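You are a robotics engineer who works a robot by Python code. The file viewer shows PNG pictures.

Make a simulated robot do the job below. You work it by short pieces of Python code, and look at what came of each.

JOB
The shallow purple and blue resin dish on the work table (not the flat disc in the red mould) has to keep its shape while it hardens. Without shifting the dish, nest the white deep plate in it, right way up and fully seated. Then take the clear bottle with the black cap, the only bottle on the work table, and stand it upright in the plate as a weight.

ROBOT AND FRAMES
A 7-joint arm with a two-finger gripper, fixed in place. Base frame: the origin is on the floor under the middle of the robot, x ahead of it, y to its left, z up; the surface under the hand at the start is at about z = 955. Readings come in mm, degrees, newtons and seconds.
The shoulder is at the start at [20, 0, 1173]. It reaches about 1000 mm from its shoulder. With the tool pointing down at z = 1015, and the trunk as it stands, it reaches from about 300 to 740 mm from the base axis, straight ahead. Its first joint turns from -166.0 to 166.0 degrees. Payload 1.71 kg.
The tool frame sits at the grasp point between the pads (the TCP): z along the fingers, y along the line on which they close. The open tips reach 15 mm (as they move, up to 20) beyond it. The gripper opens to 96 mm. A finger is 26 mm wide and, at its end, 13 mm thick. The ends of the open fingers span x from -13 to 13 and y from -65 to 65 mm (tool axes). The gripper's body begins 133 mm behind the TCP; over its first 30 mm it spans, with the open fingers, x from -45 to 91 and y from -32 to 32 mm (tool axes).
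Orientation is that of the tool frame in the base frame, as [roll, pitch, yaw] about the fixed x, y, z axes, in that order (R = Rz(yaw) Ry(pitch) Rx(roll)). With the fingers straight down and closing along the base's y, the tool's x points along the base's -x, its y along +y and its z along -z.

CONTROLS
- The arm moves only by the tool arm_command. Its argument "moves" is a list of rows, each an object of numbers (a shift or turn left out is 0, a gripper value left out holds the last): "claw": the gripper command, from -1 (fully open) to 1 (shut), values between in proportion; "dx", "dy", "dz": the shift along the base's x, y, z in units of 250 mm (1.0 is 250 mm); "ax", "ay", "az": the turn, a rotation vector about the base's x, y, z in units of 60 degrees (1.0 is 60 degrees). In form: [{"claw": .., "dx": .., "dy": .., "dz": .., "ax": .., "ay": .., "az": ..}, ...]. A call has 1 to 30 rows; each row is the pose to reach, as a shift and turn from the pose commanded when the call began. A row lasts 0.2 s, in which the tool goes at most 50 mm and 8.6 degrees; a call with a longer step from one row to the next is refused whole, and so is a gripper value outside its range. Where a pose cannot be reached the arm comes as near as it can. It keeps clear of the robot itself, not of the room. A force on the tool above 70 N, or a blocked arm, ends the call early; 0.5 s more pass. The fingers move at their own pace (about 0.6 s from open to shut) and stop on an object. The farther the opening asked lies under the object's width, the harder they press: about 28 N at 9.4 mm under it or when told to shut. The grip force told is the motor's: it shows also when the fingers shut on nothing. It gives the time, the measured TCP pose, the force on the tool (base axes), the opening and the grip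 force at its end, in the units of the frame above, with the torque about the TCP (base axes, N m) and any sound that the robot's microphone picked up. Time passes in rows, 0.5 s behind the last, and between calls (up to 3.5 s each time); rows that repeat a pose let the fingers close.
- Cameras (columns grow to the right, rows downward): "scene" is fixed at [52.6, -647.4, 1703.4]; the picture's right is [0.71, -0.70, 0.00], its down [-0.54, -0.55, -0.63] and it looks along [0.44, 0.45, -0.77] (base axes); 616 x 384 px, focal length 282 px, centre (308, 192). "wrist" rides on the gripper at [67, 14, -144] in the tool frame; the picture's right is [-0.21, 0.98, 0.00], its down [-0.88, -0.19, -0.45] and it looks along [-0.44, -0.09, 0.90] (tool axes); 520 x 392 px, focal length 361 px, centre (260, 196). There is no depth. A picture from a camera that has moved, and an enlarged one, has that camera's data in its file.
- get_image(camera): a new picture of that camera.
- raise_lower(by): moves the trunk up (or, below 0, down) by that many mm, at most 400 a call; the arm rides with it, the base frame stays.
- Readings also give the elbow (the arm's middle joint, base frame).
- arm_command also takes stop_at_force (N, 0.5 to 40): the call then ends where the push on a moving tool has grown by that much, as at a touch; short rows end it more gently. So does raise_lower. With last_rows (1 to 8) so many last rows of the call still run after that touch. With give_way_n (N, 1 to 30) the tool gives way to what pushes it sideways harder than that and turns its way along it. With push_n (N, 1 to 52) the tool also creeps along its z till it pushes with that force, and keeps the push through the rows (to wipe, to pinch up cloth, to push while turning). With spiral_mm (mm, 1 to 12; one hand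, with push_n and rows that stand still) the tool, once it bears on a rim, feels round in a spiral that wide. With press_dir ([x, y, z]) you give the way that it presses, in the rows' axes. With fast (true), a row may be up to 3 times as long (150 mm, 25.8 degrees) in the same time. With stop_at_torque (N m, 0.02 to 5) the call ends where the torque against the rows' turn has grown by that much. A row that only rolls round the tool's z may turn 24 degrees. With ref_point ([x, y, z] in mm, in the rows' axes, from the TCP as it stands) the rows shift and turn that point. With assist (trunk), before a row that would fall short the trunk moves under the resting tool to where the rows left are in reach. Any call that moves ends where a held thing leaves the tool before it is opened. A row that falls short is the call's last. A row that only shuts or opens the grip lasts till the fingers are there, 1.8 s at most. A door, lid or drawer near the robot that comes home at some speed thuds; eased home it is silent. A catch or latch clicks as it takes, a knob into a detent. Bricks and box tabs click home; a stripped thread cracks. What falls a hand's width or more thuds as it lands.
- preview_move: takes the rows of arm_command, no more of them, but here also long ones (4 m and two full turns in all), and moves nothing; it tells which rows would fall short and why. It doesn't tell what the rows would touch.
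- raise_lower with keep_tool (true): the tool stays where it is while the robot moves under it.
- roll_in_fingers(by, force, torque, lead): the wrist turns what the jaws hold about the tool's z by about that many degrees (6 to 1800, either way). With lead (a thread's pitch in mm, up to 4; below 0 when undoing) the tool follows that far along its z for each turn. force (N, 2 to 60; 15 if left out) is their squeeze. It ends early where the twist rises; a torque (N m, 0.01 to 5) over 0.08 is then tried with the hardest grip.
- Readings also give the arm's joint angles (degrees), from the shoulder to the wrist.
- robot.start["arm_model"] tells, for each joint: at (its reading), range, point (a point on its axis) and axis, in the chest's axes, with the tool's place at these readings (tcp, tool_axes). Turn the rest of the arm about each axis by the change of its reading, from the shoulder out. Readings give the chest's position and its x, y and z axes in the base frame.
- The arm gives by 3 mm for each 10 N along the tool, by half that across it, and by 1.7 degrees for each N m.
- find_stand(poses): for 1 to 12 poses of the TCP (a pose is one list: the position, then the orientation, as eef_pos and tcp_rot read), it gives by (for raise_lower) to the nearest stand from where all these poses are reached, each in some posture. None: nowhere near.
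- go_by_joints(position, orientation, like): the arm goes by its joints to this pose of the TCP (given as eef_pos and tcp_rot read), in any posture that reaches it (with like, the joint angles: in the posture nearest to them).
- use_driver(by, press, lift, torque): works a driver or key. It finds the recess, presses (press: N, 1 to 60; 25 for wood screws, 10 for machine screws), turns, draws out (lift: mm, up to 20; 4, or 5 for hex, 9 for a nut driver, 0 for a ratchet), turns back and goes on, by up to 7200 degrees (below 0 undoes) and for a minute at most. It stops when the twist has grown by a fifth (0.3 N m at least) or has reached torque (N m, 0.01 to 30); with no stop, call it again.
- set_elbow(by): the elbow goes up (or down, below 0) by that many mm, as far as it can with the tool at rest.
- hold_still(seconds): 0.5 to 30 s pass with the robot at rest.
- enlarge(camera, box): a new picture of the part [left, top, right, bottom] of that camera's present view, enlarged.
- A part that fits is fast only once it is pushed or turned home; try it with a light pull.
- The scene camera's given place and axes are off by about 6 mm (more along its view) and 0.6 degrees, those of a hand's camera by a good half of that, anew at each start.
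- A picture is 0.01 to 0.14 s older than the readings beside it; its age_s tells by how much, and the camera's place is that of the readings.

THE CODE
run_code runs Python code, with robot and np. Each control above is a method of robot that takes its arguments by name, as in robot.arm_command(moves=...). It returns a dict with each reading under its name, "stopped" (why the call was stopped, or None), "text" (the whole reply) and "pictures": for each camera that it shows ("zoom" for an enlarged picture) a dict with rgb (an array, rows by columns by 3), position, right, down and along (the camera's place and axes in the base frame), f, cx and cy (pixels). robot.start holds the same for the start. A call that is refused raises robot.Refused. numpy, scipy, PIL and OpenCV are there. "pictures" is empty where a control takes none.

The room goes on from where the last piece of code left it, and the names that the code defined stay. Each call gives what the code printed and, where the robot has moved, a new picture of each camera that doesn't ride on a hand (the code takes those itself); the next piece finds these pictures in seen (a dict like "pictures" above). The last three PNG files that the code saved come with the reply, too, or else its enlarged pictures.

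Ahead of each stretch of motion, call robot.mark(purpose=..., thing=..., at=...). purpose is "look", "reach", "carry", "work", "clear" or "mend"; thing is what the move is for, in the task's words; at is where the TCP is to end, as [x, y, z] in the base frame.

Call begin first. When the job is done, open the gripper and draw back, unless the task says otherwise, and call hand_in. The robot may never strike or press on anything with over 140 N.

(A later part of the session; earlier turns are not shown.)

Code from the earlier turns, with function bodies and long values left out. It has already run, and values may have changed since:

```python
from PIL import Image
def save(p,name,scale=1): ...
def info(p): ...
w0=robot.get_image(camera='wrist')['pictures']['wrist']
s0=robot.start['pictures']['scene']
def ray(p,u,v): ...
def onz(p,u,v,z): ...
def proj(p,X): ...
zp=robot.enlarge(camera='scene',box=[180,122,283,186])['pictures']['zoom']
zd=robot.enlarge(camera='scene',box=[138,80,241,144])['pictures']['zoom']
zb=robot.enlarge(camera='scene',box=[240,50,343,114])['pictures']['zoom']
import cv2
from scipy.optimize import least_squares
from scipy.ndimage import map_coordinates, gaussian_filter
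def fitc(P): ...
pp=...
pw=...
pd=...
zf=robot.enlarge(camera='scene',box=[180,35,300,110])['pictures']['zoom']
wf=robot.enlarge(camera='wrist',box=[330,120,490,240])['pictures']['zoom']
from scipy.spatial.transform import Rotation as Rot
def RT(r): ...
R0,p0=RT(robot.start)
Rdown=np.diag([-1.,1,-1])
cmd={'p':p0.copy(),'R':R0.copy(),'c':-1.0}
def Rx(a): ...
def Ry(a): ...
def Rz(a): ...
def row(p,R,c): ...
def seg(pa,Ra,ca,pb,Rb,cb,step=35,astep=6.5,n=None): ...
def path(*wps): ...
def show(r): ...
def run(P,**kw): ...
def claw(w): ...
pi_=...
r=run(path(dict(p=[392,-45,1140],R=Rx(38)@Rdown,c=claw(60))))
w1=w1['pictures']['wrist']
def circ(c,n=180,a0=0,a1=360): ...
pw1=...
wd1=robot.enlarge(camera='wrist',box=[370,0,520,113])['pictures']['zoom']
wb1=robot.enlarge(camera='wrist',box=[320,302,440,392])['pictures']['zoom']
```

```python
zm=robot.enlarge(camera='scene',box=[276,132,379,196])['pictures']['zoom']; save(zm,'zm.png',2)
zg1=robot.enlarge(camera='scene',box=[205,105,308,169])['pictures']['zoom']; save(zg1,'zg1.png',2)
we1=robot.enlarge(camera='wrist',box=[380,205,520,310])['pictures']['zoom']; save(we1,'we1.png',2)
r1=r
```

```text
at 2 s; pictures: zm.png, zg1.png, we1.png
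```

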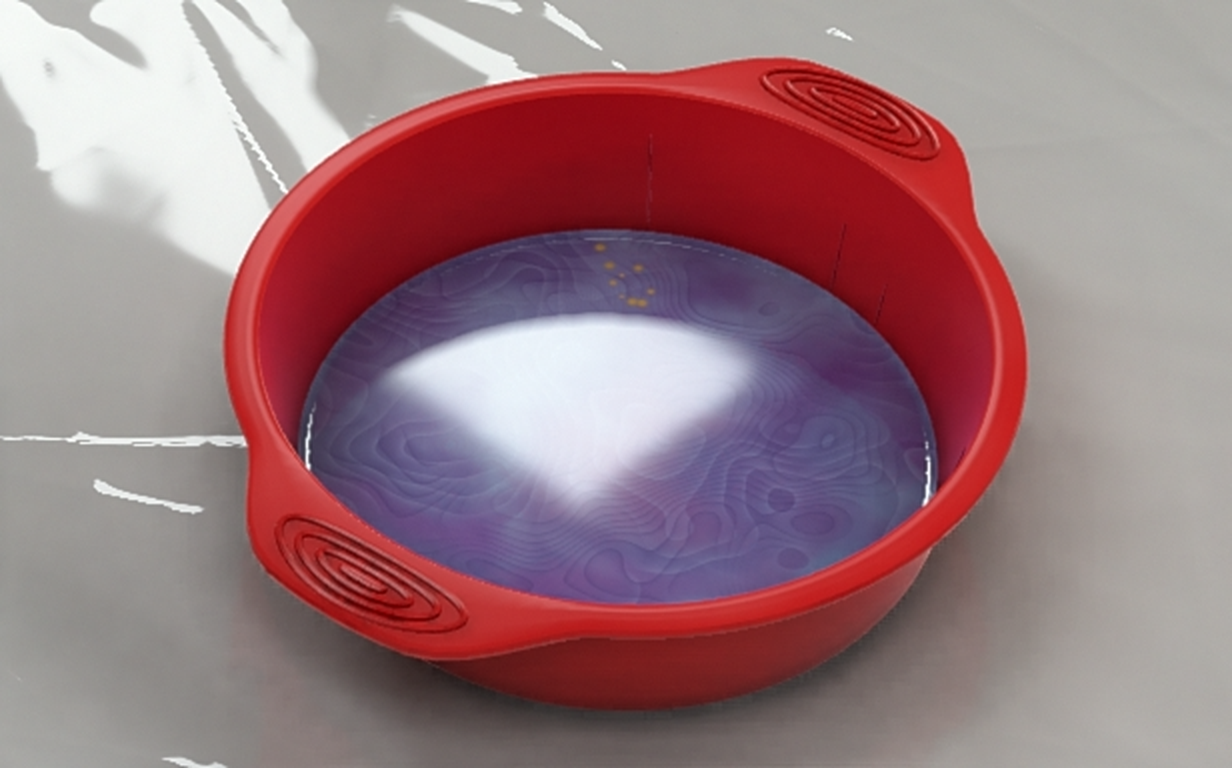

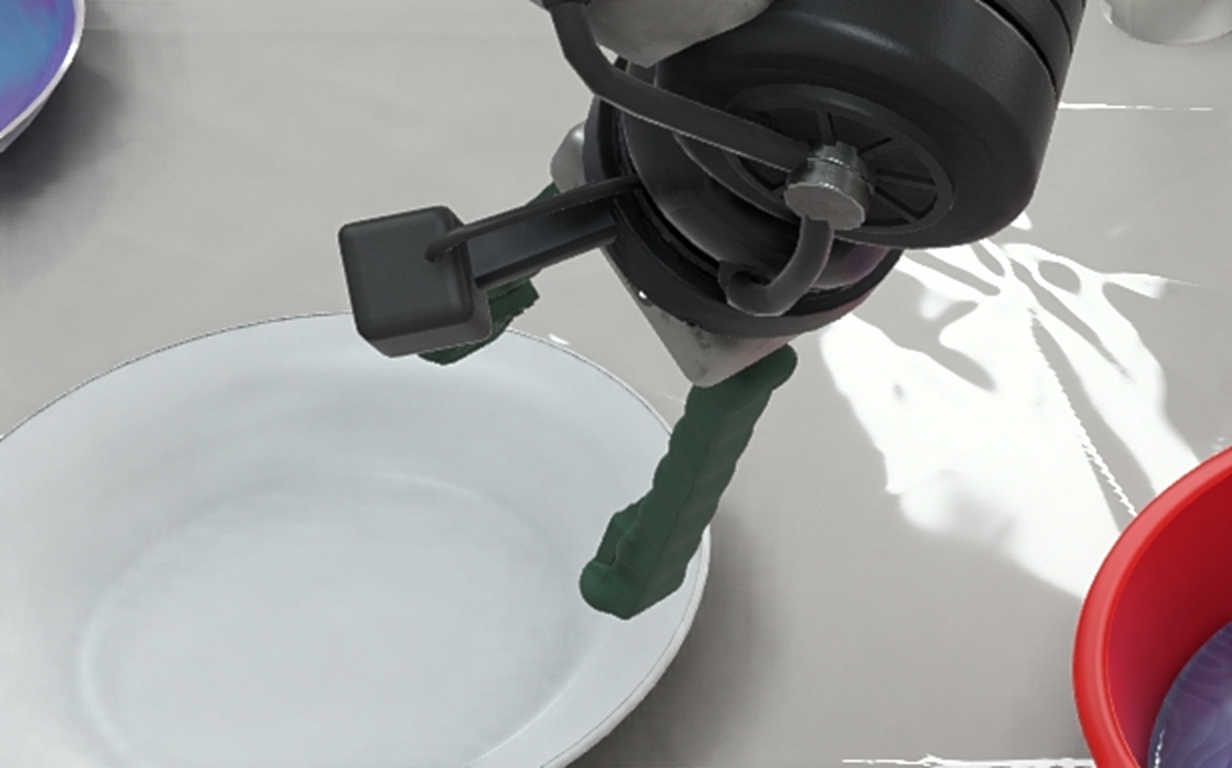

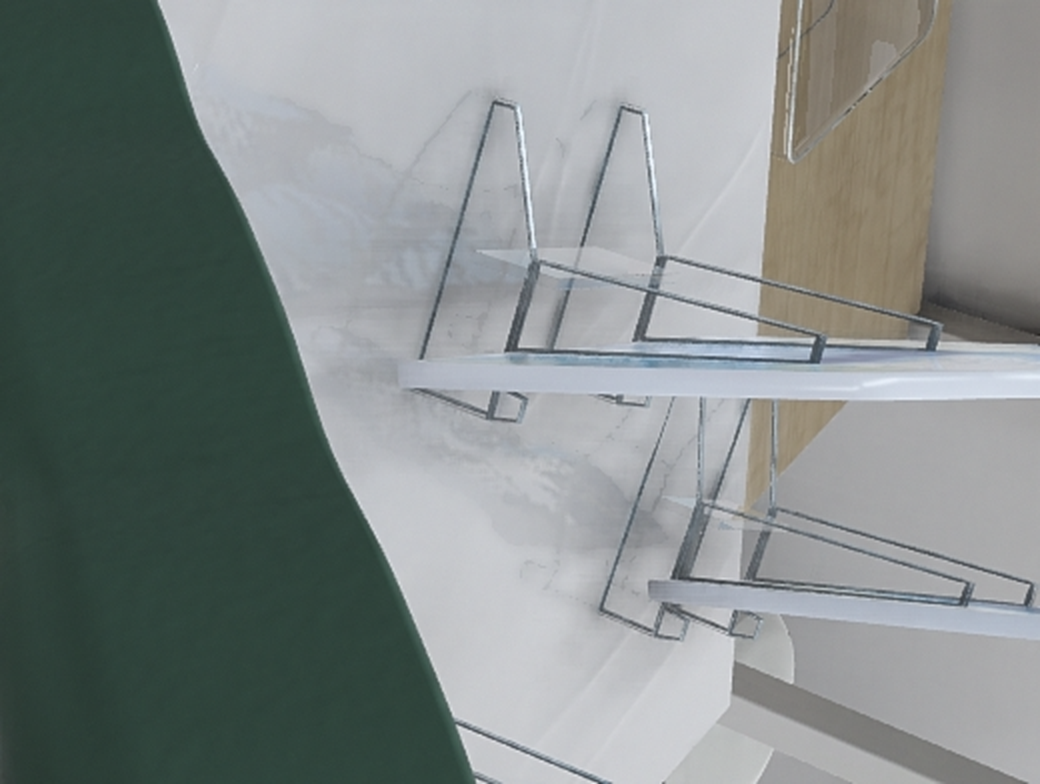

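```python
def adj(p,x):
    # x: 3 shift (cam axes), 3 rot deg (cam axes)
    A=np.c_[p['right'],p['down'],p['along']]
    A2=A@Rot.from_rotvec(x[3:6],degrees=True).as_matrix()
    q=dict(p); q['position']=p['position']+A@x[:3]; q['right'],q['down'],q['along']=A2.T
    return q
def isS(p): return np.linalg.norm(p['position']-s0['position'])<1
pdw=np.array([(563,0),(543,100),(527,200),(518,330),(524,450),(545,580),(585,675),(640,728),(695,745),(755,727),(820,675),(880,595),(935,480),(975,360),(1000,250),(1017,120),(1024,20)])/2
circs={'plate':[[390,128,990,126],[(zp,pp),(w0,pw),(w1,pw1)]],'dish':[[410,490,990,108],[(zd,pd),(wd1,pdw)]]}
pts={'hn':[(zm,367,577),(w0,302,347)],'hf':[(zm,855,110),(w0,447,627)],'gold':[(zm,600,247),(w0,493,516)],
'tcorner':[(zb,484,103),(we1,731,706)],'e3':[(zb,435,253),(we1,600,610)],'e1':[(zb,323,466),(we1,412,387)],
'lab1':[(zb,713,573),(wb1,565,431)],'lab2':[(zb,715,604),(wb1,502,390)],'swirl':[(zd,598,402),(wd1,680,232)]}
known=[(zf,778,715,p0+R0@np.array([0,-58,15]),3),(zf,522,553,p0+R0@np.array([0,58,15]),3)]
def tri(obs):
    A=np.zeros((3,3));b=np.zeros(3)
    for p,u,v in obs:
        d=ray(p,u/2,v/2);M=np.eye(3)-np.outer(d,d);A+=M;b+=M@p['position']
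    return np.linalg.solve(A,b)
def bundle(verbose=True):
    global XS,XW,SOL
    cn=list(circs);pn=list(pts)
    # per-view jitter for wrist views
    keys=[]
    def key(p): return tuple(np.round(p['position'],0))
    for n in cn:
        for p,_ in circs[n][1]:
            if not isS(p) and key(p) not in keys: keys.append(key(p))
    for n in pn:
        for p,_,_ in pts[n]:
            if not isS(p) and key(p) not in keys: keys.append(key(p))
    x0=np.r_[np.zeros(12),np.concatenate([circs[n][0] for n in cn]),np.concatenate([tri(pts[n]) for n in pn]),np.zeros(6*len(keys))]
    o2=12+4*len(cn);o3=o2+3*len(pn)
    def cam(p,x):
        if isS(p): return adj(p,x[:6])
        i=keys.index(key(p)); return adj(p,x[6:12]+x[o3+6*i:o3+6*i+6])
    def res(x,det=False):
        R=[x[:6]/np.array([5,5,8,.5,.5,.5]),x[6:12]/np.array([3,3,4,.3,.3,.3]),x[o3:]/np.tile([.5,.5,.5,.1,.1,.1],len(keys))];D={}
        for i,n in enumerate(cn):
            c=x[12+4*i:16+4*i]
            for j,(p,uv) in enumerate(circs[n][1]):
                q=cam(p,x)
                d=q['along']+np.outer((uv[:,0]-q['cx'])/q['f'],q['right'])+np.outer((uv[:,1]-q['cy'])/q['f'],q['down'])
                P=q['position']+d*((c[2]-q['position'][2])/d[:,2])[:,None]
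                a=np.arctan2(P[:,1]-c[1],P[:,0]-c[0])
                f=lambda a:proj(q,np.c_[c[0]+c[3]*np.cos(a),c[1]+c[3]*np.sin(a),np.full(len(a),c[2])])
                u0=f(a);t=f(a+1e-3)-u0;t/=np.linalg.norm(t,axis=1)[:,None]
                e=(uv-u0)[:,0]*t[:,1]-(uv-u0)[:,1]*t[:,0]
                e=e/q['f']*np.linalg.norm(c[:3]-q['position'])
                R.append(e/0.8*min(1,np.sqrt(20/len(e))));D[n,j]=round(float(np.sqrt((e**2).mean())),2)
        for i,n in enumerate(pn):
            X=x[o2+3*i:o2+3*i+3]
            for j,(p,u,v) in enumerate(pts[n]):
                q=cam(p,x);e=(proj(q,X)-np.array([u,v])/2)/q['f']*np.linalg.norm(X-q['position']);R.append(e/1.0);D[n,j]=round(float(np.linalg.norm(e)),2)
        for j,(p,u,v,X,s) in enumerate(known):
            q=cam(p,x);e=(proj(q,X)-np.array([u,v])/2)/q['f']*np.linalg.norm(X-q['position']);R.append(e/s);D['k',j]=round(float(np.linalg.norm(e)),2)
        return D if det else np.concatenate(R)
    s=least_squares(res,x0);x=s.x;sd=np.sqrt(np.diag(np.linalg.inv(s.jac.T@s.jac)))
    XS,XW=x[:6],x[6:12];SOL={}
    print('scene',np.round(XS,2),'wrist',np.round(XW,2),'cost',s.cost)
    for i,n in enumerate(cn): SOL[n]=x[12+4*i:16+4*i];print(n,np.round(SOL[n],1),'+-',np.round(sd[12+4*i:16+4*i],1))
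    for i,n in enumerate(pn): SOL[n]=x[o2+3*i:o2+3*i+3];print(n,np.round(SOL[n],1),'+-',np.round(sd[o2+3*i:o2+3*i+3],1))
    if verbose: print(res(x,True))
def C(p): return adj(p,XS if isS(p) else XW)
bundle()
```

```text
scene [-3.55  0.09  4.42  0.21 -0.41 -0.17] wrist [-5.61 -2.13  4.24  0.06 -0.48 -0.09] cost 25.69823874519271
plate [387.7 119.6 985.1 125.7] +- [2.1 1.9 2.2 0.8]
dish [411.3 498.9 977.7 111. ] +- [3.  5.  3.3 0.8]
hn [ 477.1 -194.1 1010.2] +- [2.3 2.5 2.8]
hf [ 719.7 -161.8 1013. ] +- [3.5 2.6 2.9]
gold [ 659.3 -113.8  963.6] +- [3.2 2.4 3.2]
tcorner [1055.7  619.3  946.1] +- [8.6 8.1 4.6]
e3 [943.9 521.9 948.6] +- [7.6 7.2 4.5]
e1 [798.3 420.7 947.3] +- [6.7 7.1 4.9]
lab1 [ 794.3  177.8 1007.9] +- [5.  3.5 3.3]
lab2 [794.9 178.  994.8] +- [5.1 3.5 3.4]
swirl [411.7 498.5 954.4] +- [3.2 6.6 4.1]
{('plate', 0): 0.32, ('plate', 1): 0.83, ('plate', 2): 0.6, ('dish', 0): 0.49, ('dish', 1): 0.33, ('hn', 0): 1.11, ('hn', 1): 1.06, ('hf', 0): 0.11, ('hf', 1): 0.11, ('gold', 0): 0.52, ('gold', 1): 0.52, ('tcorner', 0): 0.24, ('tcorner', 1): 0.22, ('e3', 0): 0.01, ('e3', 1): 0.01, ('e1', 0): 0.18, ('e1', 1): 0.17, ('lab1', 0): 0.07, ('lab1', 1): 0.07, ('lab2', 0): 0.07, ('lab2', 1): 0.06, ('swirl', 0): 0.11, ('swirl', 1): 0.1, ('k', 0): 2.74, ('k', 1): 1.76}
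at 2 s; pictures: none, as the robot has not moved
```

```python
wfl=robot.enlarge(camera='wrist',box=[125,165,255,263])['pictures']['zoom']; save(wfl,'wfl.png',2)
wfr=robot.enlarge(camera='wrist',box=[300,132,430,230])['pictures']['zoom']; save(wfr,'wfr.png',2)
```

```text
at 2 s; pictures: wfl.png, wfr.png
```

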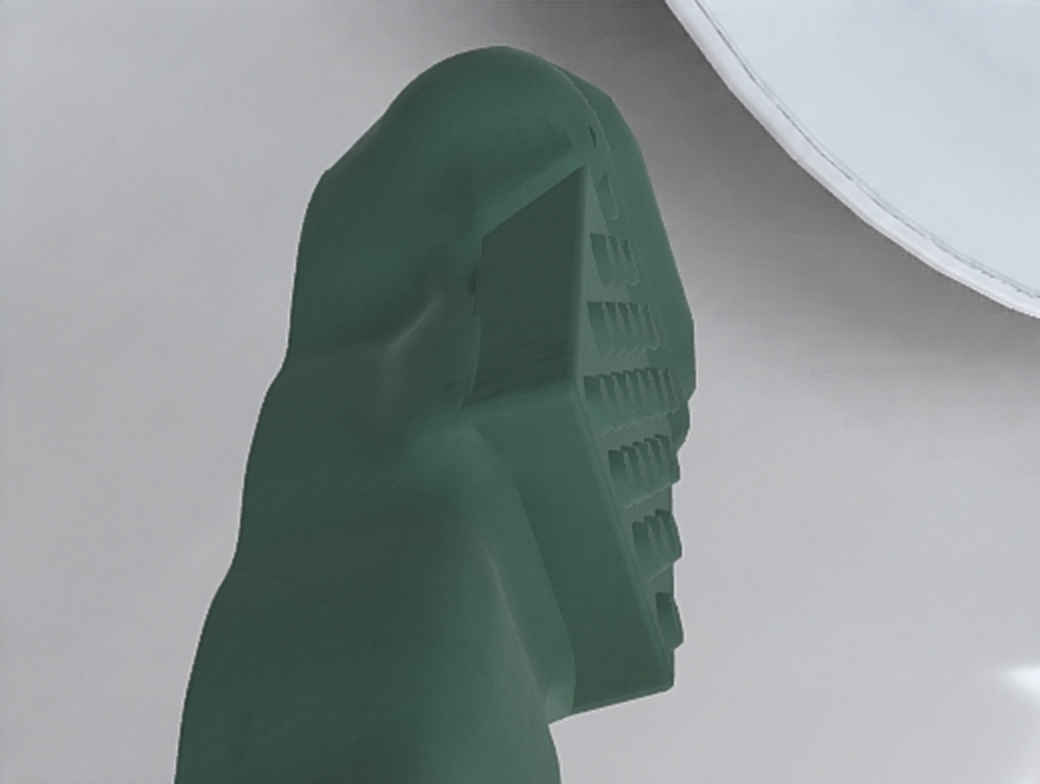

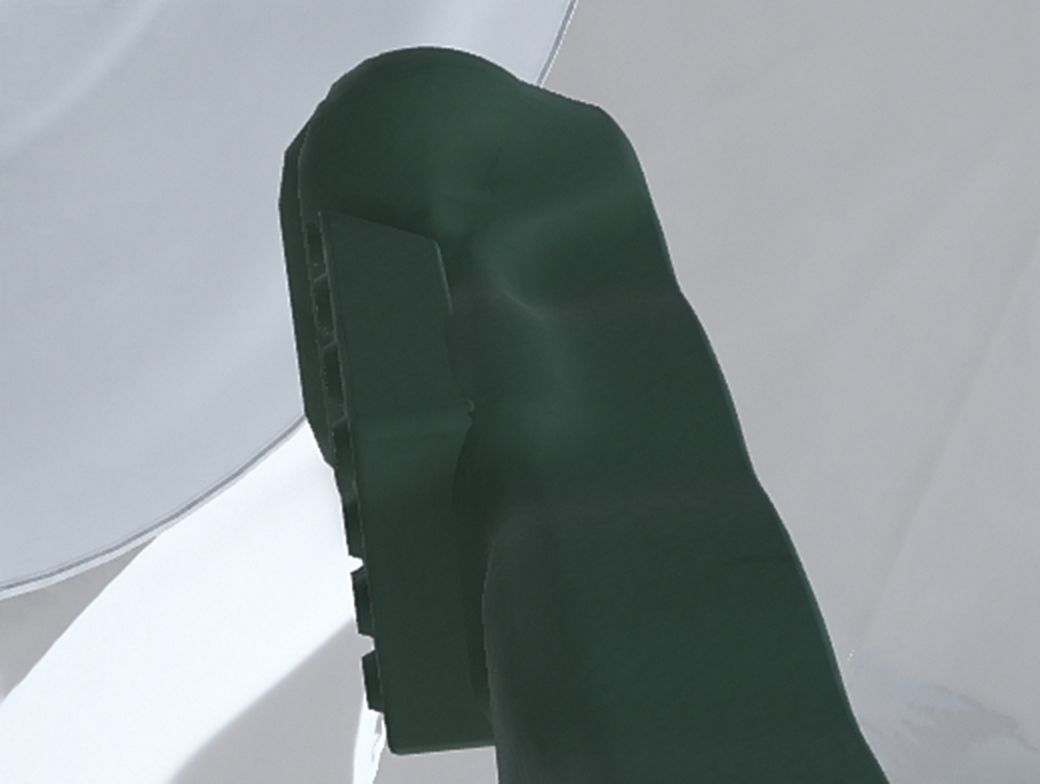

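```python
R1,p1=RT(r1)
def totool(p,R,t):
    q=dict(p);q['position']=R.T@(p['position']-t)
    for k in('right','down','along'): q[k]=R.T@p[k]
    return q
print(totool(w0,R0,p0)['position'],totool(w1,R1,p1)['position'])
L=np.array([(585,166),(577,384),(673,686)])/2; Rr=np.array([(322,210),(353,425),(390,753)])/2
tl,tr=totool(wfl,R1,p1),totool(wfr,R1,p1)
def fres(g,xw):
    w,y1,z1,y2,z2=g
    P=np.array([(w,y1,z1),(w,y2,z2),(-w,y2,z2)])
    return np.r_[(proj(adj(tl,xw),P*[1,-1,1])-L).ravel(),(proj(adj(tr,xw),P)-Rr).ravel()]/tl['f']*160
for xw in [np.zeros(6),XW]:
    s=least_squares(fres,[8,32,10,30,-10],args=(xw,));print(np.round(s.x,1),np.round(s.fun,2))
s=least_squares(lambda x:np.r_[fres(x[:5],x[5:])/.2,x[5:]/[3,3,4,.3,.3,.3]],np.r_[8,32,10,30,-10,np.zeros(6)]);print(np.round(s.x,2),np.round(s.fun,2))
```

```text
[  67.88119673   14.91761259 -145.16393479] [  67.15107798   14.09264089 -144.29449123]
[  8.1  31.9   1.6  27.8 -26.1] [-5.34 -0.06 -6.26  0.68 -6.18 -0.58 -4.98 -0.19 -5.88  0.78 -5.67 -0.73]
[  8.9  31.2   4.8  27.5 -20.7] [ 1.85 -0.13  1.87 -0.42  2.07 -0.11  1.72 -0.07  1.83 -0.14  1.89  0.08]
[ 8.680e+00  3.105e+01 -8.800e-01  2.737e+01 -2.655e+01 -4.840e+00
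  3.100e-01  2.700e-01  2.000e-02 -1.100e-01  1.000e-02] [-0.11  0.13 -0.51 -0.29  0.53 -0.13 -0.15 -0.11 -0.15  0.47  0.3  -0.09
 -1.61  0.1   0.07  0.07 -0.36  0.03]
at 2 s; pictures: none, as the robot has not moved
```

```python
pts.update({'pa':[(zf,500,535),(wf,350,212)],'pb':[(zf,487,445),(wf,358,390)],'pc':[(zf,548,423),(wf,374,670)]})
import inspect
_ls=least_squares
def least_squares2(res,x0):
    n=len(x0)
    s=_ls(lambda x:np.r_[res(x[:n]),fres(x[n:],x[6:12])/.4],np.r_[x0,8,32,5,28,-20])
    class S:pass
    o=S();o.x=s.x[:n];o.jac=s.jac;o.cost=s.cost;print('pad',np.round(s.x[n:],1),np.round(s.fun[-12:]*.4,1));return o
def bundle2(v=True):
    global least_squares
    least_squares=least_squares2
    try: bundle(v)
    finally: least_squares=_ls
bundle2()
for k in('pa','pb','pc'): print(R0.T@(SOL[k]-p0))
```

```text
pad [  8.7  31.1   4.8  27.4 -20.9] [ 0.1 -0.  -0.2 -0.1  0.1 -0.1  0.1 -0.  -0.1  0.1  0.1  0. ]
scene [-4.6  -1.3   7.4   0.22 -0.42 -0.14] wrist [-3.94 -2.11  5.16  0.06 -0.47 -0.06] cost 26.6197955907969
plate [388.4 120.8 985.7 125.4] +- [2.  1.5 2.2 0.8]
dish [412.1 499.1 978.5 110.8] +- [2.8 4.9 3.1 0.8]
hn [ 477.6 -192.1 1010.4] +- [2.3 1.5 2.7]
hf [ 719.6 -160.  1013.3] +- [3.5 1.7 2.8]
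gold [ 659.4 -112.   964.1] +- [3.2 1.6 3.1]
tcorner [1055.2  619.2  946.8] +- [8.3 7.6 4.4]
e3 [943.5 521.9 949.3] +- [7.3 6.9 4.3]
e1 [798.  420.8 948.1] +- [6.5 7.  4.8]
lab1 [ 793.8  178.4 1008.7] +- [4.9 3.3 3.1]
lab2 [794.4 178.7 995.6] +- [5.  3.4 3.3]
swirl [412.4 498.7 955.3] +- [3.  6.5 3.9]
pa [ 392.2   21.5 1287.2] +- [2.  1.3 1.9]
pb [ 390.3   13.4 1316.3] +- [2.  1.3 1.9]
pc [ 408.8   13.6 1315.1] +- [2.  1.3 1.9]
{('plate', 0): 0.32, ('plate', 1): 0.83, ('plate', 2): 0.61, ('dish', 0): 0.48, ('dish', 1): 0.33, ('hn', 0): 1.12, ('hn', 1): 1.07, ('hf', 0): 0.12, ('hf', 1): 0.11, ('gold', 0): 0.53, ('gold', 1): 0.52, ('tcorner', 0): 0.17, ('tcorner', 1): 0.16, ('e3', 0): 0.05, ('e3', 1): 0.04, ('e1', 0): 0.19, ('e1', 1): 0.19, ('lab1', 0): 0.03, ('lab1', 1): 0.03, ('lab2', 0): 0.11, ('lab2', 1): 0.1, ('swirl', 0): 0.09, ('swirl', 1): 0.08, ('pa', 0): 0.18, ('pa', 1): 0.19, ('pb', 0): 0.01, ('pb', 1): 0.02, ('pc', 0): 0.19, ('pc', 1): 0.2, ('k', 0): 3.48, ('k', 1): 1.45}
[ 8.05928189 49.41112899  2.86299626]
[ 10.11425931  41.32679107 -26.26049004]
[ -8.38287378  41.51345846 -25.08201236]
at 2 s; pictures: none, as the robot has not moved
```

```python
PL=SOL['plate'];DI=SOL['dish']
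for u,v in [(680,598),(780,550),(550,612),(850,497)]:
    q=C(zp);print([(round(float(np.hypot(*(onz(q,u/2,v/2,PL[2]-d)-PL[:3])[:2])),1),-d) for d in(0,10,20,30)])
def enh(p,name,lo,hi,s=2):
    g=gaussian_filter(p['rgb'].astype(float).mean(2),0.8);g=np.clip((g-lo)/(hi-lo)*255,0,255).astype(np.uint8)
    im=Image.fromarray(g);im.resize((im.width*s,im.height*s),Image.LANCZOS).save(name)
wp1=robot.enlarge(camera='wrist',box=[140,0,430,219])['pictures']['zoom']
enh(wp1,'wp1.png',195,240);enh(zp,'zpe.png',215,250);enh(zg1,'zge.png',185,225)
```

```text
[(107.1, 0), (96.9, -10), (86.7, -20), (76.6, -30)]
[(103.6, 0), (94.1, -10), (84.8, -20), (75.7, -30)]
[(105.1, 0), (95.6, -10), (86.3, -20), (77.3, -30)]
[(101.7, 0), (93.8, -10), (86.4, -20), (79.8, -30)]
at 2 s; pictures: wp1.png, zpe.png, zge.png
```

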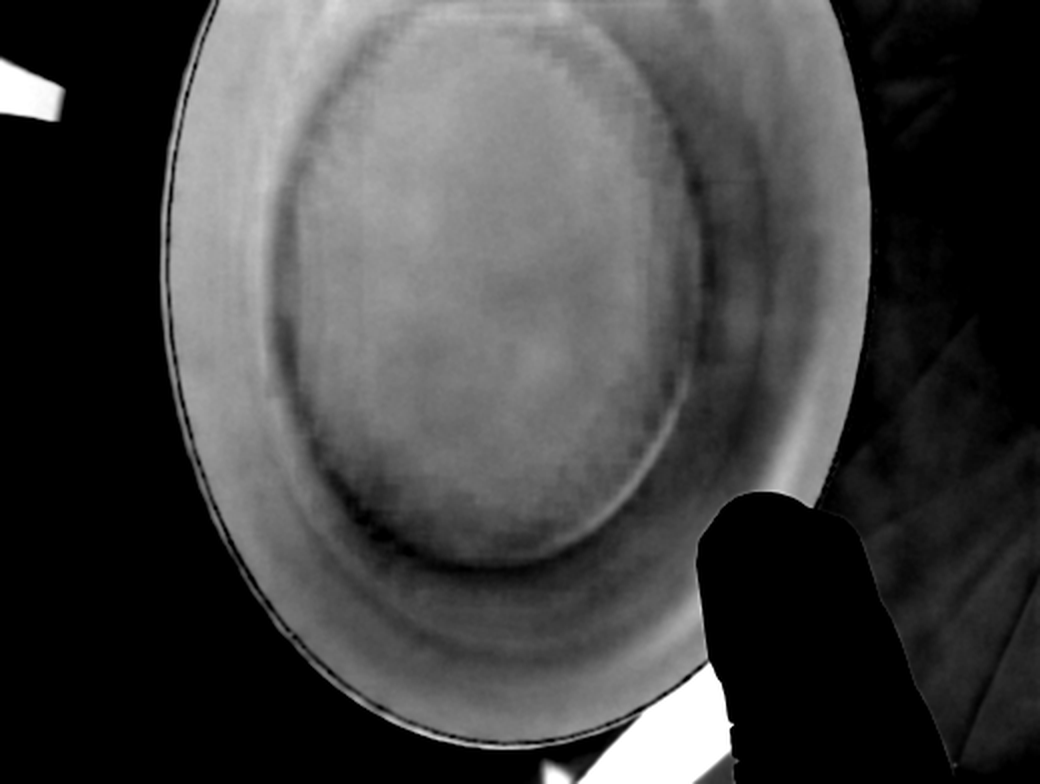

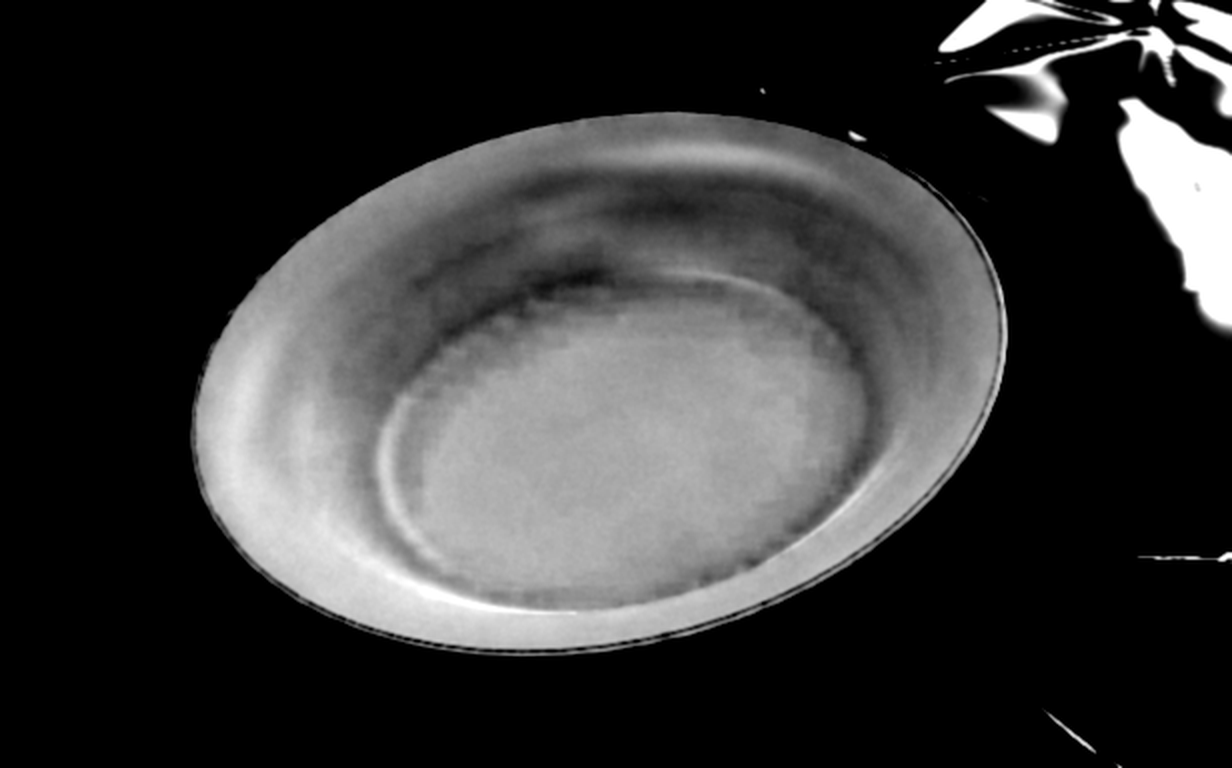

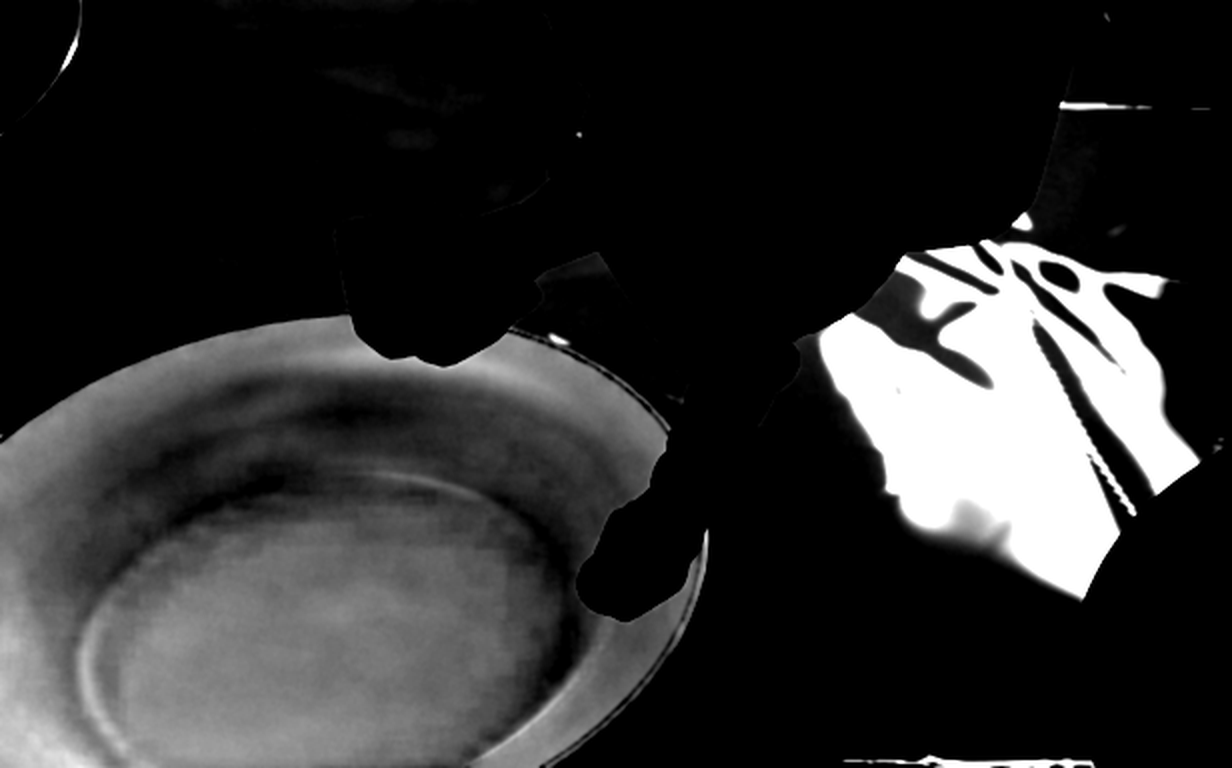

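```python
AZ=-10;U=Rz(AZ)@np.array([0,1.,0]);Z=np.array([0,0,1.])
def RG(t): return Rz(AZ)@Rx(t)@Rdown
g=np.r_[PL[:2],982.3]-U*118.7
pre=g-RG(70)[:,2]*50
gd=np.r_[DI[:2],995]-U*118.7
print(g,pre,gd)
print(robot.preview_move(moves=[row(pre,RG(70),0),row(g,RG(70),0),row(g+70*Z,RG(74),0),row(gd+60*Z,RG(74),0),row(gd,RG(78),0),row(gd-60*U,RG(78),0)])['text'])
```

```text
[367.82848523   3.91205428 982.3       ] [359.66968967 -42.35877464 999.40100717] [391.48007571 382.22003788 995.        ]
every row is in reach
at 2 s; pictures: scene
```

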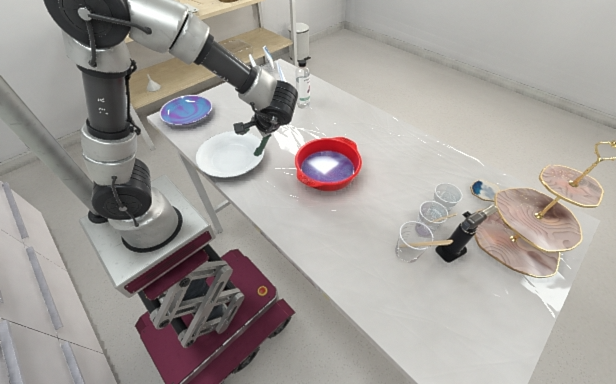

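```python
robot.mark(purpose='reach',thing='white deep plate',at=g.round(0).tolist())
r=run(path(dict(p=pre+[3,-4,35],R=RG(66),c=claw(28),step=28),dict(p=pre,R=RG(70),c=claw(24),step=18)))
w2=robot.get_image(camera='wrist')['pictures']['wrist']; info(w2); save(w2,'w2.png',2); r2=r
zg2=robot.enlarge(camera='scene',box=[190,120,350,220])['pictures']['zoom']; save(zg2,'zg2.png',2)
```

```text
{'stopped': None, 'time': 4.3, 'eef_pos': [358.2, -42.9, 998.2], 'tcp_rot': [110.1, 0.1, 169.7], 'contact_force': [-0.1, 0.6, 0.0], 'moment': [0.02, -0.02, -0.03], 'gripper_width': 23.3, 'grip_force': 0.0, 'joint angles': [41.2, 46.6, -4.9, 127.2, 55.4, 76.6, -87.8], 'elbow': [259.4, -215.7, 1421.3], "joints allow a turn about the tool's z of": [270.0, -200.0], 'trunk travel left (down, up)': [-253.0, 133.0], 'chest position': [20.7, -0.8, 1172.6]}
{'position': array([ 268.4, -159.5, 1060.6]), 'right': array([0.2626, 0.2941, 0.919 ]), 'down': array([ 0.7754, -0.6313, -0.0195]), 'along': array([ 0.5743,  0.7177, -0.3938]), 'f': 361.4, 'cx': 260.0, 'cy': 196.0, 'age_s': 0.106} (392, 520, 3)
at 4 s; pictures: scene, w2.png, zg2.png
```

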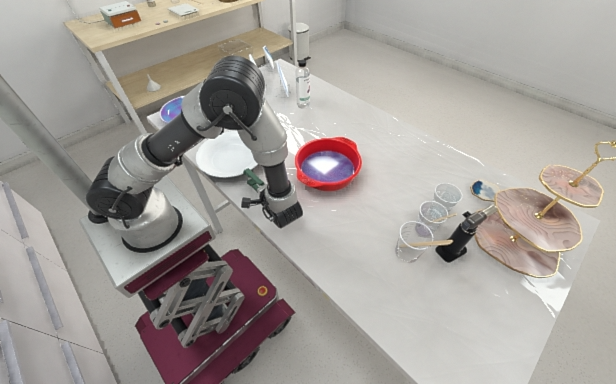

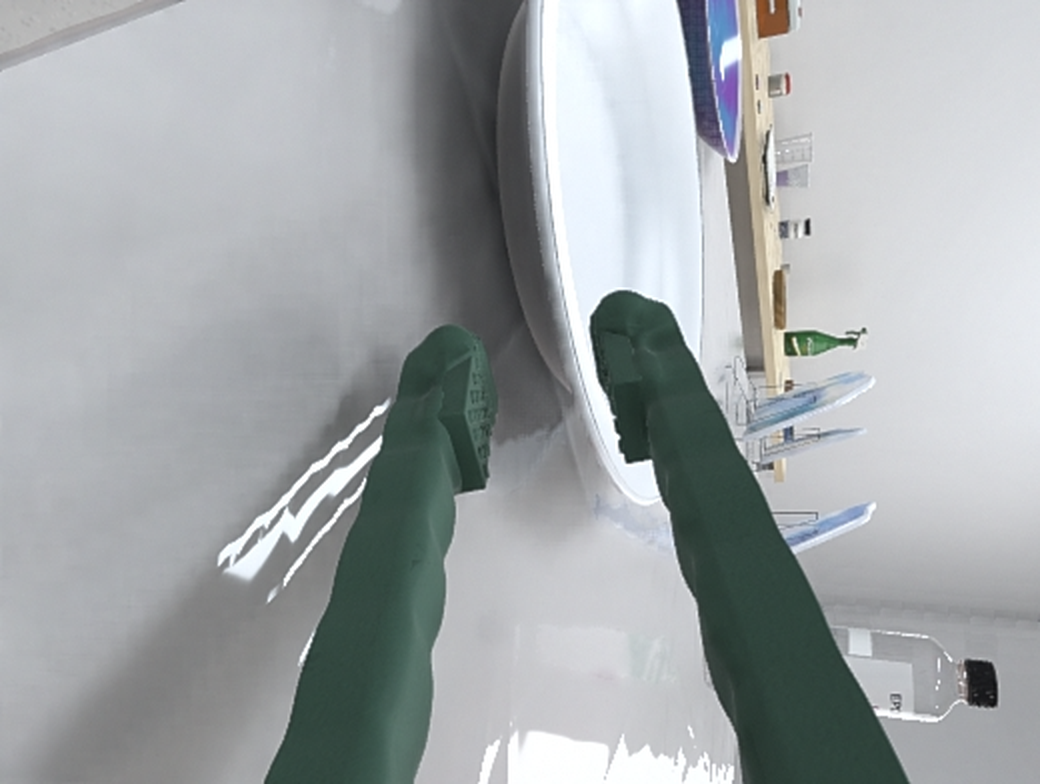

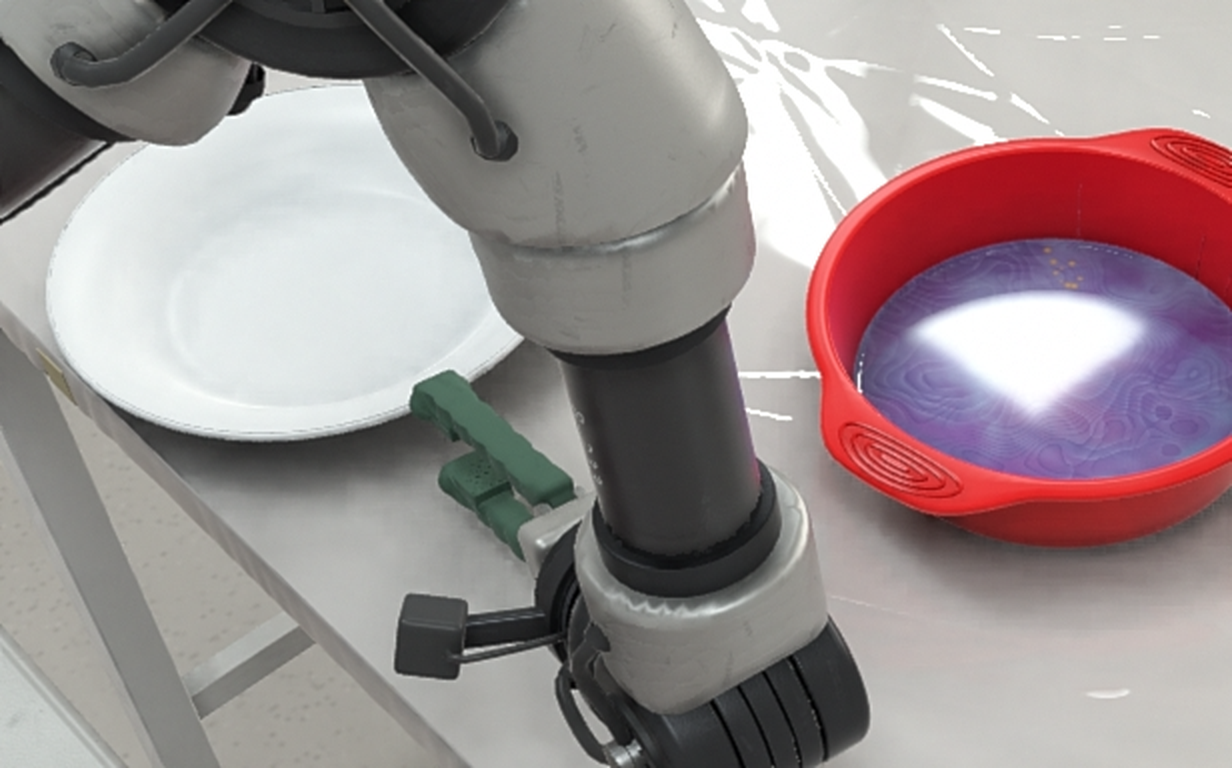

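```python
def over(p,name,curves,s=2):
    im=np.array(Image.fromarray(p['rgb']).resize((p['rgb'].shape[1]*s,p['rgb'].shape[0]*s),Image.LANCZOS))
    q=C(p)
    for P,col in curves:
        P=np.atleast_2d(P);P=P[(P-q['position'])@q['along']>10]
        for u,v in proj(q,P)*s:
            if abs(u)<5000 and abs(v)<5000: cv2.circle(im,(int(round(u)),int(round(v))),1,col,-1)
    Image.fromarray(im).save(name)
wp2=robot.enlarge(camera='wrist',box=[140,0,490,264])['pictures']['zoom']; over(wp2,'wp2.png',[(circ(PL),(255,0,0)),(circ(DI),(0,255,0))])
wd2=robot.enlarge(camera='wrist',box=[295,0,415,90])['pictures']['zoom']; over(wd2,'wd2.png',[(circ(PL),(255,0,0)),(circ(DI),(0,255,0))])
wb2=robot.enlarge(camera='wrist',box=[400,295,520,385])['pictures']['zoom']; save(wb2,'wb2.png',2)
```

```text
at 4 s; pictures: wp2.png, wd2.png, wb2.png
```

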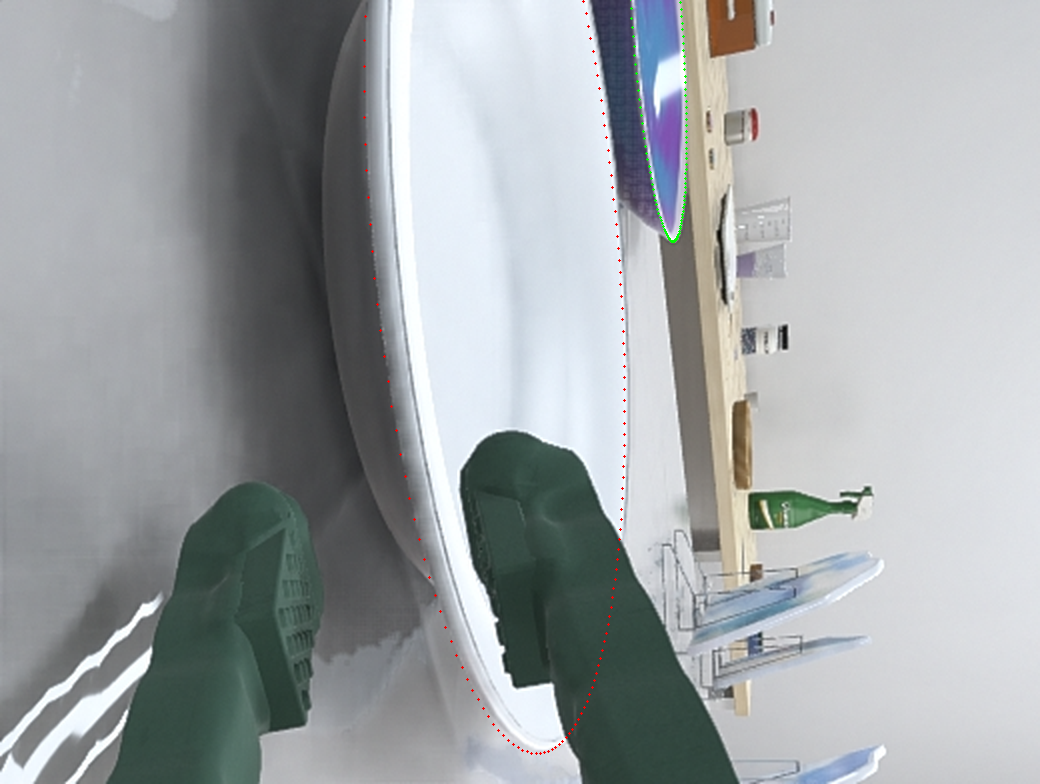

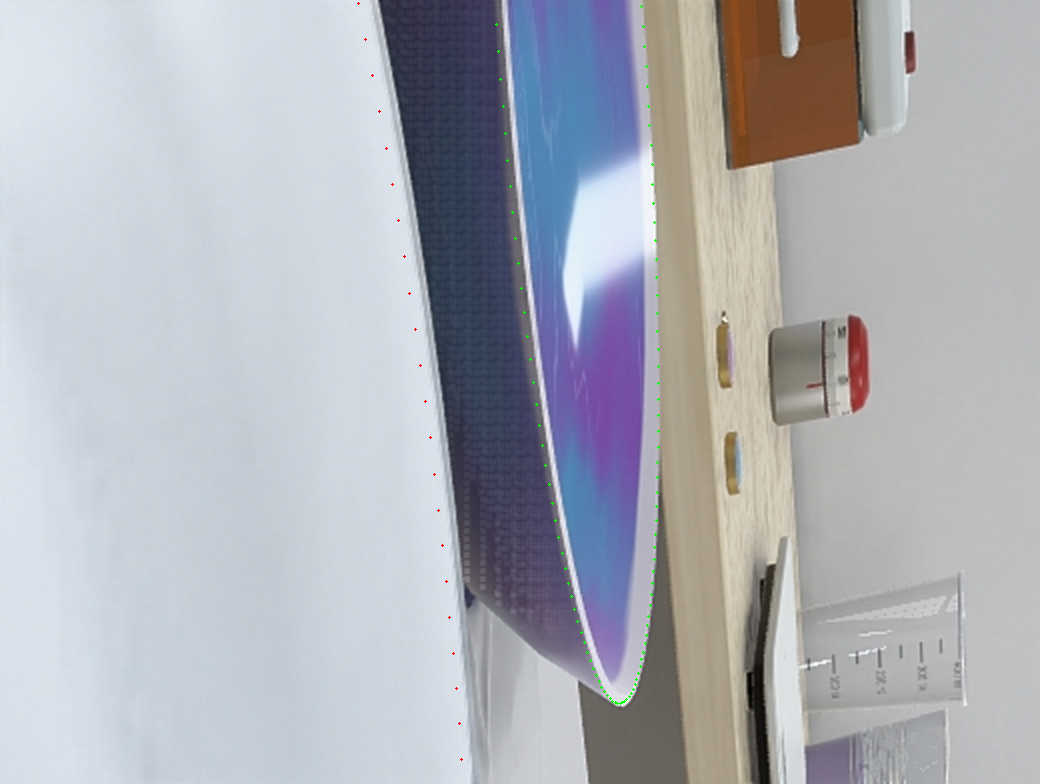

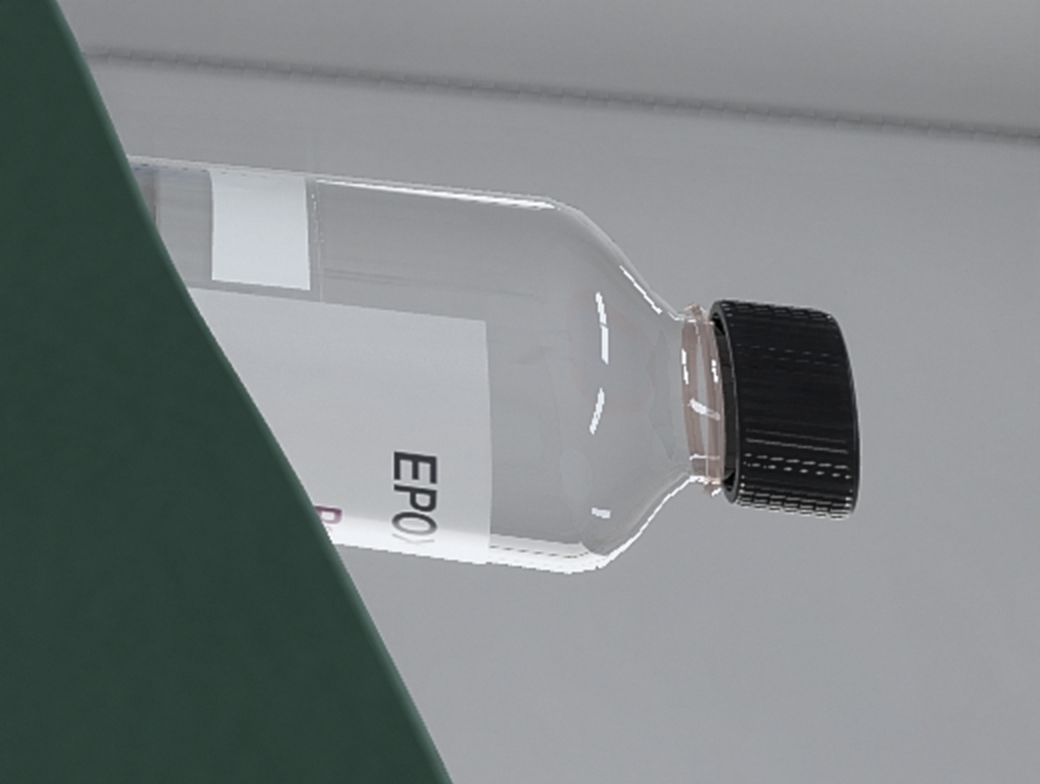

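```python
pw2=np.array([(367,5),(366,100),(370,200),(379,310),(394,420),(414,520),(438,600),(468,675),(505,733),(537,750),(562,743),(624,520),(630,420),(628,320),(620,200),(606,90),(590,5)])/2
pd2=np.array([(502,10),(507,110),(516,220),(530,360),(548,500),(572,620),(598,688),(620,707),(642,680),(656,570),(661,420),(658,250),(652,100),(645,10)])/2
circs['dish'][1].append((wd2,pd2))
# rim is a round bead ~2 mm: shrink the silhouette by the bead radius
def shrink(p,uv,c,b):
    q=C(p);d=q['along']+np.outer((uv[:,0]-q['cx'])/q['f'],q['right'])+np.outer((uv[:,1]-q['cy'])/q['f'],q['down'])
    P=circ(c,1440);I=proj(q,P);out=[]
    for w in uv:
        i=np.argmin(((I-w)**2).sum(1));t=I[(i+1)%1440]-I[i-1];n=np.array([t[1],-t[0]])/np.linalg.norm(t)
        if n@(I.mean(0)-I[i])<0:n=-n
        out.append(w+n*b*q['f']/((P[i]-q['position'])@q['along']))
    return np.array(out)
circs['plate'][1]=[(p,shrink(p,uv,PL,2.0)) for p,uv in [(zp,pp),(w0,pw),(w1,pw1),(wp2,pw2)]]
pts['lab3']=[(zb,705,332),(wb2,486,321)]
pts['captop']=[(zb,745,139),(wb2,843,412)]
bundle2();PL=SOL['plate'];DI=SOL['dish']
def prof(p,uvs,c,col,im,sc=8):
    q=C(p)
    for u,v in uvs:
        zs=np.linspace(940,1000,121);rs=[np.hypot(*(onz(q,u/2,v/2,z)-c[:3])[:2]) for z in zs]
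        cv2.polylines(im,[np.int32(np.c_[(np.array(rs)-40)*sc,(1005-zs)*sc])],False,col,1,cv2.LINE_AA)
im=np.full((560,800,3),255,np.uint8)
for k in range(40,141,10): cv2.line(im,((k-40)*8,0),((k-40)*8,560),(220,220,220));cv2.putText(im,str(k),((k-40)*8,555),0,.4,(0,0,0))
for k in range(940,1001,10): cv2.line(im,(0,(1005-k)*8),(800,(1005-k)*8),(220,220,220));cv2.putText(im,str(k),(0,(1005-k)*8),0,.4,(0,0,0))
prof(wp2,[(413,10),(410,100),(412,200),(420,300),(436,400),(455,480)],PL,(255,0,0),im)
prof(zp,[(680,598),(550,612)],PL,(255,120,0),im)
prof(wp2,[(362,10),(342,50),(328,120),(322,220),(328,330),(345,420),(370,495),(400,548),(428,580)],PL,(0,0,255),im)
prof(wp2,[(366,100),(370,200),(394,420),(438,600),(505,733),(537,750),(628,320)],PL,(0,150,0),im)
prof(wp2,[(383,100),(387,200),(398,320),(418,440)],PL,(0,0,0),im)
Image.fromarray(im).save('prof.png')
wq=robot.enlarge(camera='wrist',box=[190,120,380,263])['pictures']['zoom']; save(wq,'wq.png',2)
```

```text
pad [  8.7  31.1   3.4  27.4 -22.3] [ 0.1 -0.  -0.2 -0.1  0.  -0.1  0.1  0.  -0.1  0.1  0.   0.1]
scene [-4.01  0.34  6.16  0.35 -0.42 -0.11] wrist [-4.04 -1.53  3.91  0.04 -0.42 -0.09] cost 31.296212863823826
plate [388.6 120.4 987.2 123.2] +- [1.9 0.9 0.8 0.5]
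dish [413.1 500.9 979.5 111.2] +- [2.5 2.6 1.2 0.5]
hn [ 478.  -192.5 1011.2] +- [2.1 1.4 1.9]
hf [ 720.4 -160.2 1014.1] +- [3.  1.6 2. ]
gold [ 660.  -112.2  965. ] +- [2.8 1.5 2.2]
tcorner [1057.3  620.5  948.9] +- [7.  6.7 3.4]
e3 [945.1 522.8 951.3] +- [6.4 6.2 3.5]
e1 [799.3 421.4 949.9] +- [6.  6.6 4.2]
lab1 [ 794.3  178.1 1010.6] +- [4.5 3.1 2.6]
lab2 [795.  178.4 997.5] +- [4.5 3.2 2.7]
swirl [413.2 499.9 956.6] +- [2.8 5.7 3.1]
pa [ 392.5   21.4 1288. ] +- [1.9 1.3 1.8]
pb [ 390.6   13.4 1317.1] +- [2.  1.3 1.8]
pc [ 409.1   13.6 1315.9] +- [2.  1.3 1.8]
lab3 [ 795.   179.1 1102.8] +- [3.3 1.9 1.3]
captop [ 823.5  187.9 1157.3] +- [3.4 1.8 1.3]
{('plate', 0): 0.25, ('plate', 1): 0.8, ('plate', 2): 0.61, ('plate', 3): 0.31, ('dish', 0): 0.48, ('dish', 1): 0.36, ('dish', 2): 0.61, ('hn', 0): 1.0, ('hn', 1): 0.96, ('hf', 0): 0.17, ('hf', 1): 0.16, ('gold', 0): 0.52, ('gold', 1): 0.52, ('tcorner', 0): 0.0, ('tcorner', 1): 0.0, ('e3', 0): 0.19, ('e3', 1): 0.18, ('e1', 0): 0.3, ('e1', 1): 0.29, ('lab1', 0): 0.04, ('lab1', 1): 0.03, ('lab2', 0): 0.1, ('lab2', 1): 0.09, ('swirl', 0): 0.01, ('swirl', 1): 0.01, ('pa', 0): 0.13, ('pa', 1): 0.13, ('pb', 0): 0.02, ('pb', 1): 0.02, ('pc', 0): 0.22, ('pc', 1): 0.23, ('lab3', 0): 0.02, ('lab3', 1): 0.02, ('captop', 0): 0.21, ('captop', 1): 0.19, ('k', 0): 4.11, ('k', 1): 1.83}
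at 4 s; pictures: prof.png, wq.png
```

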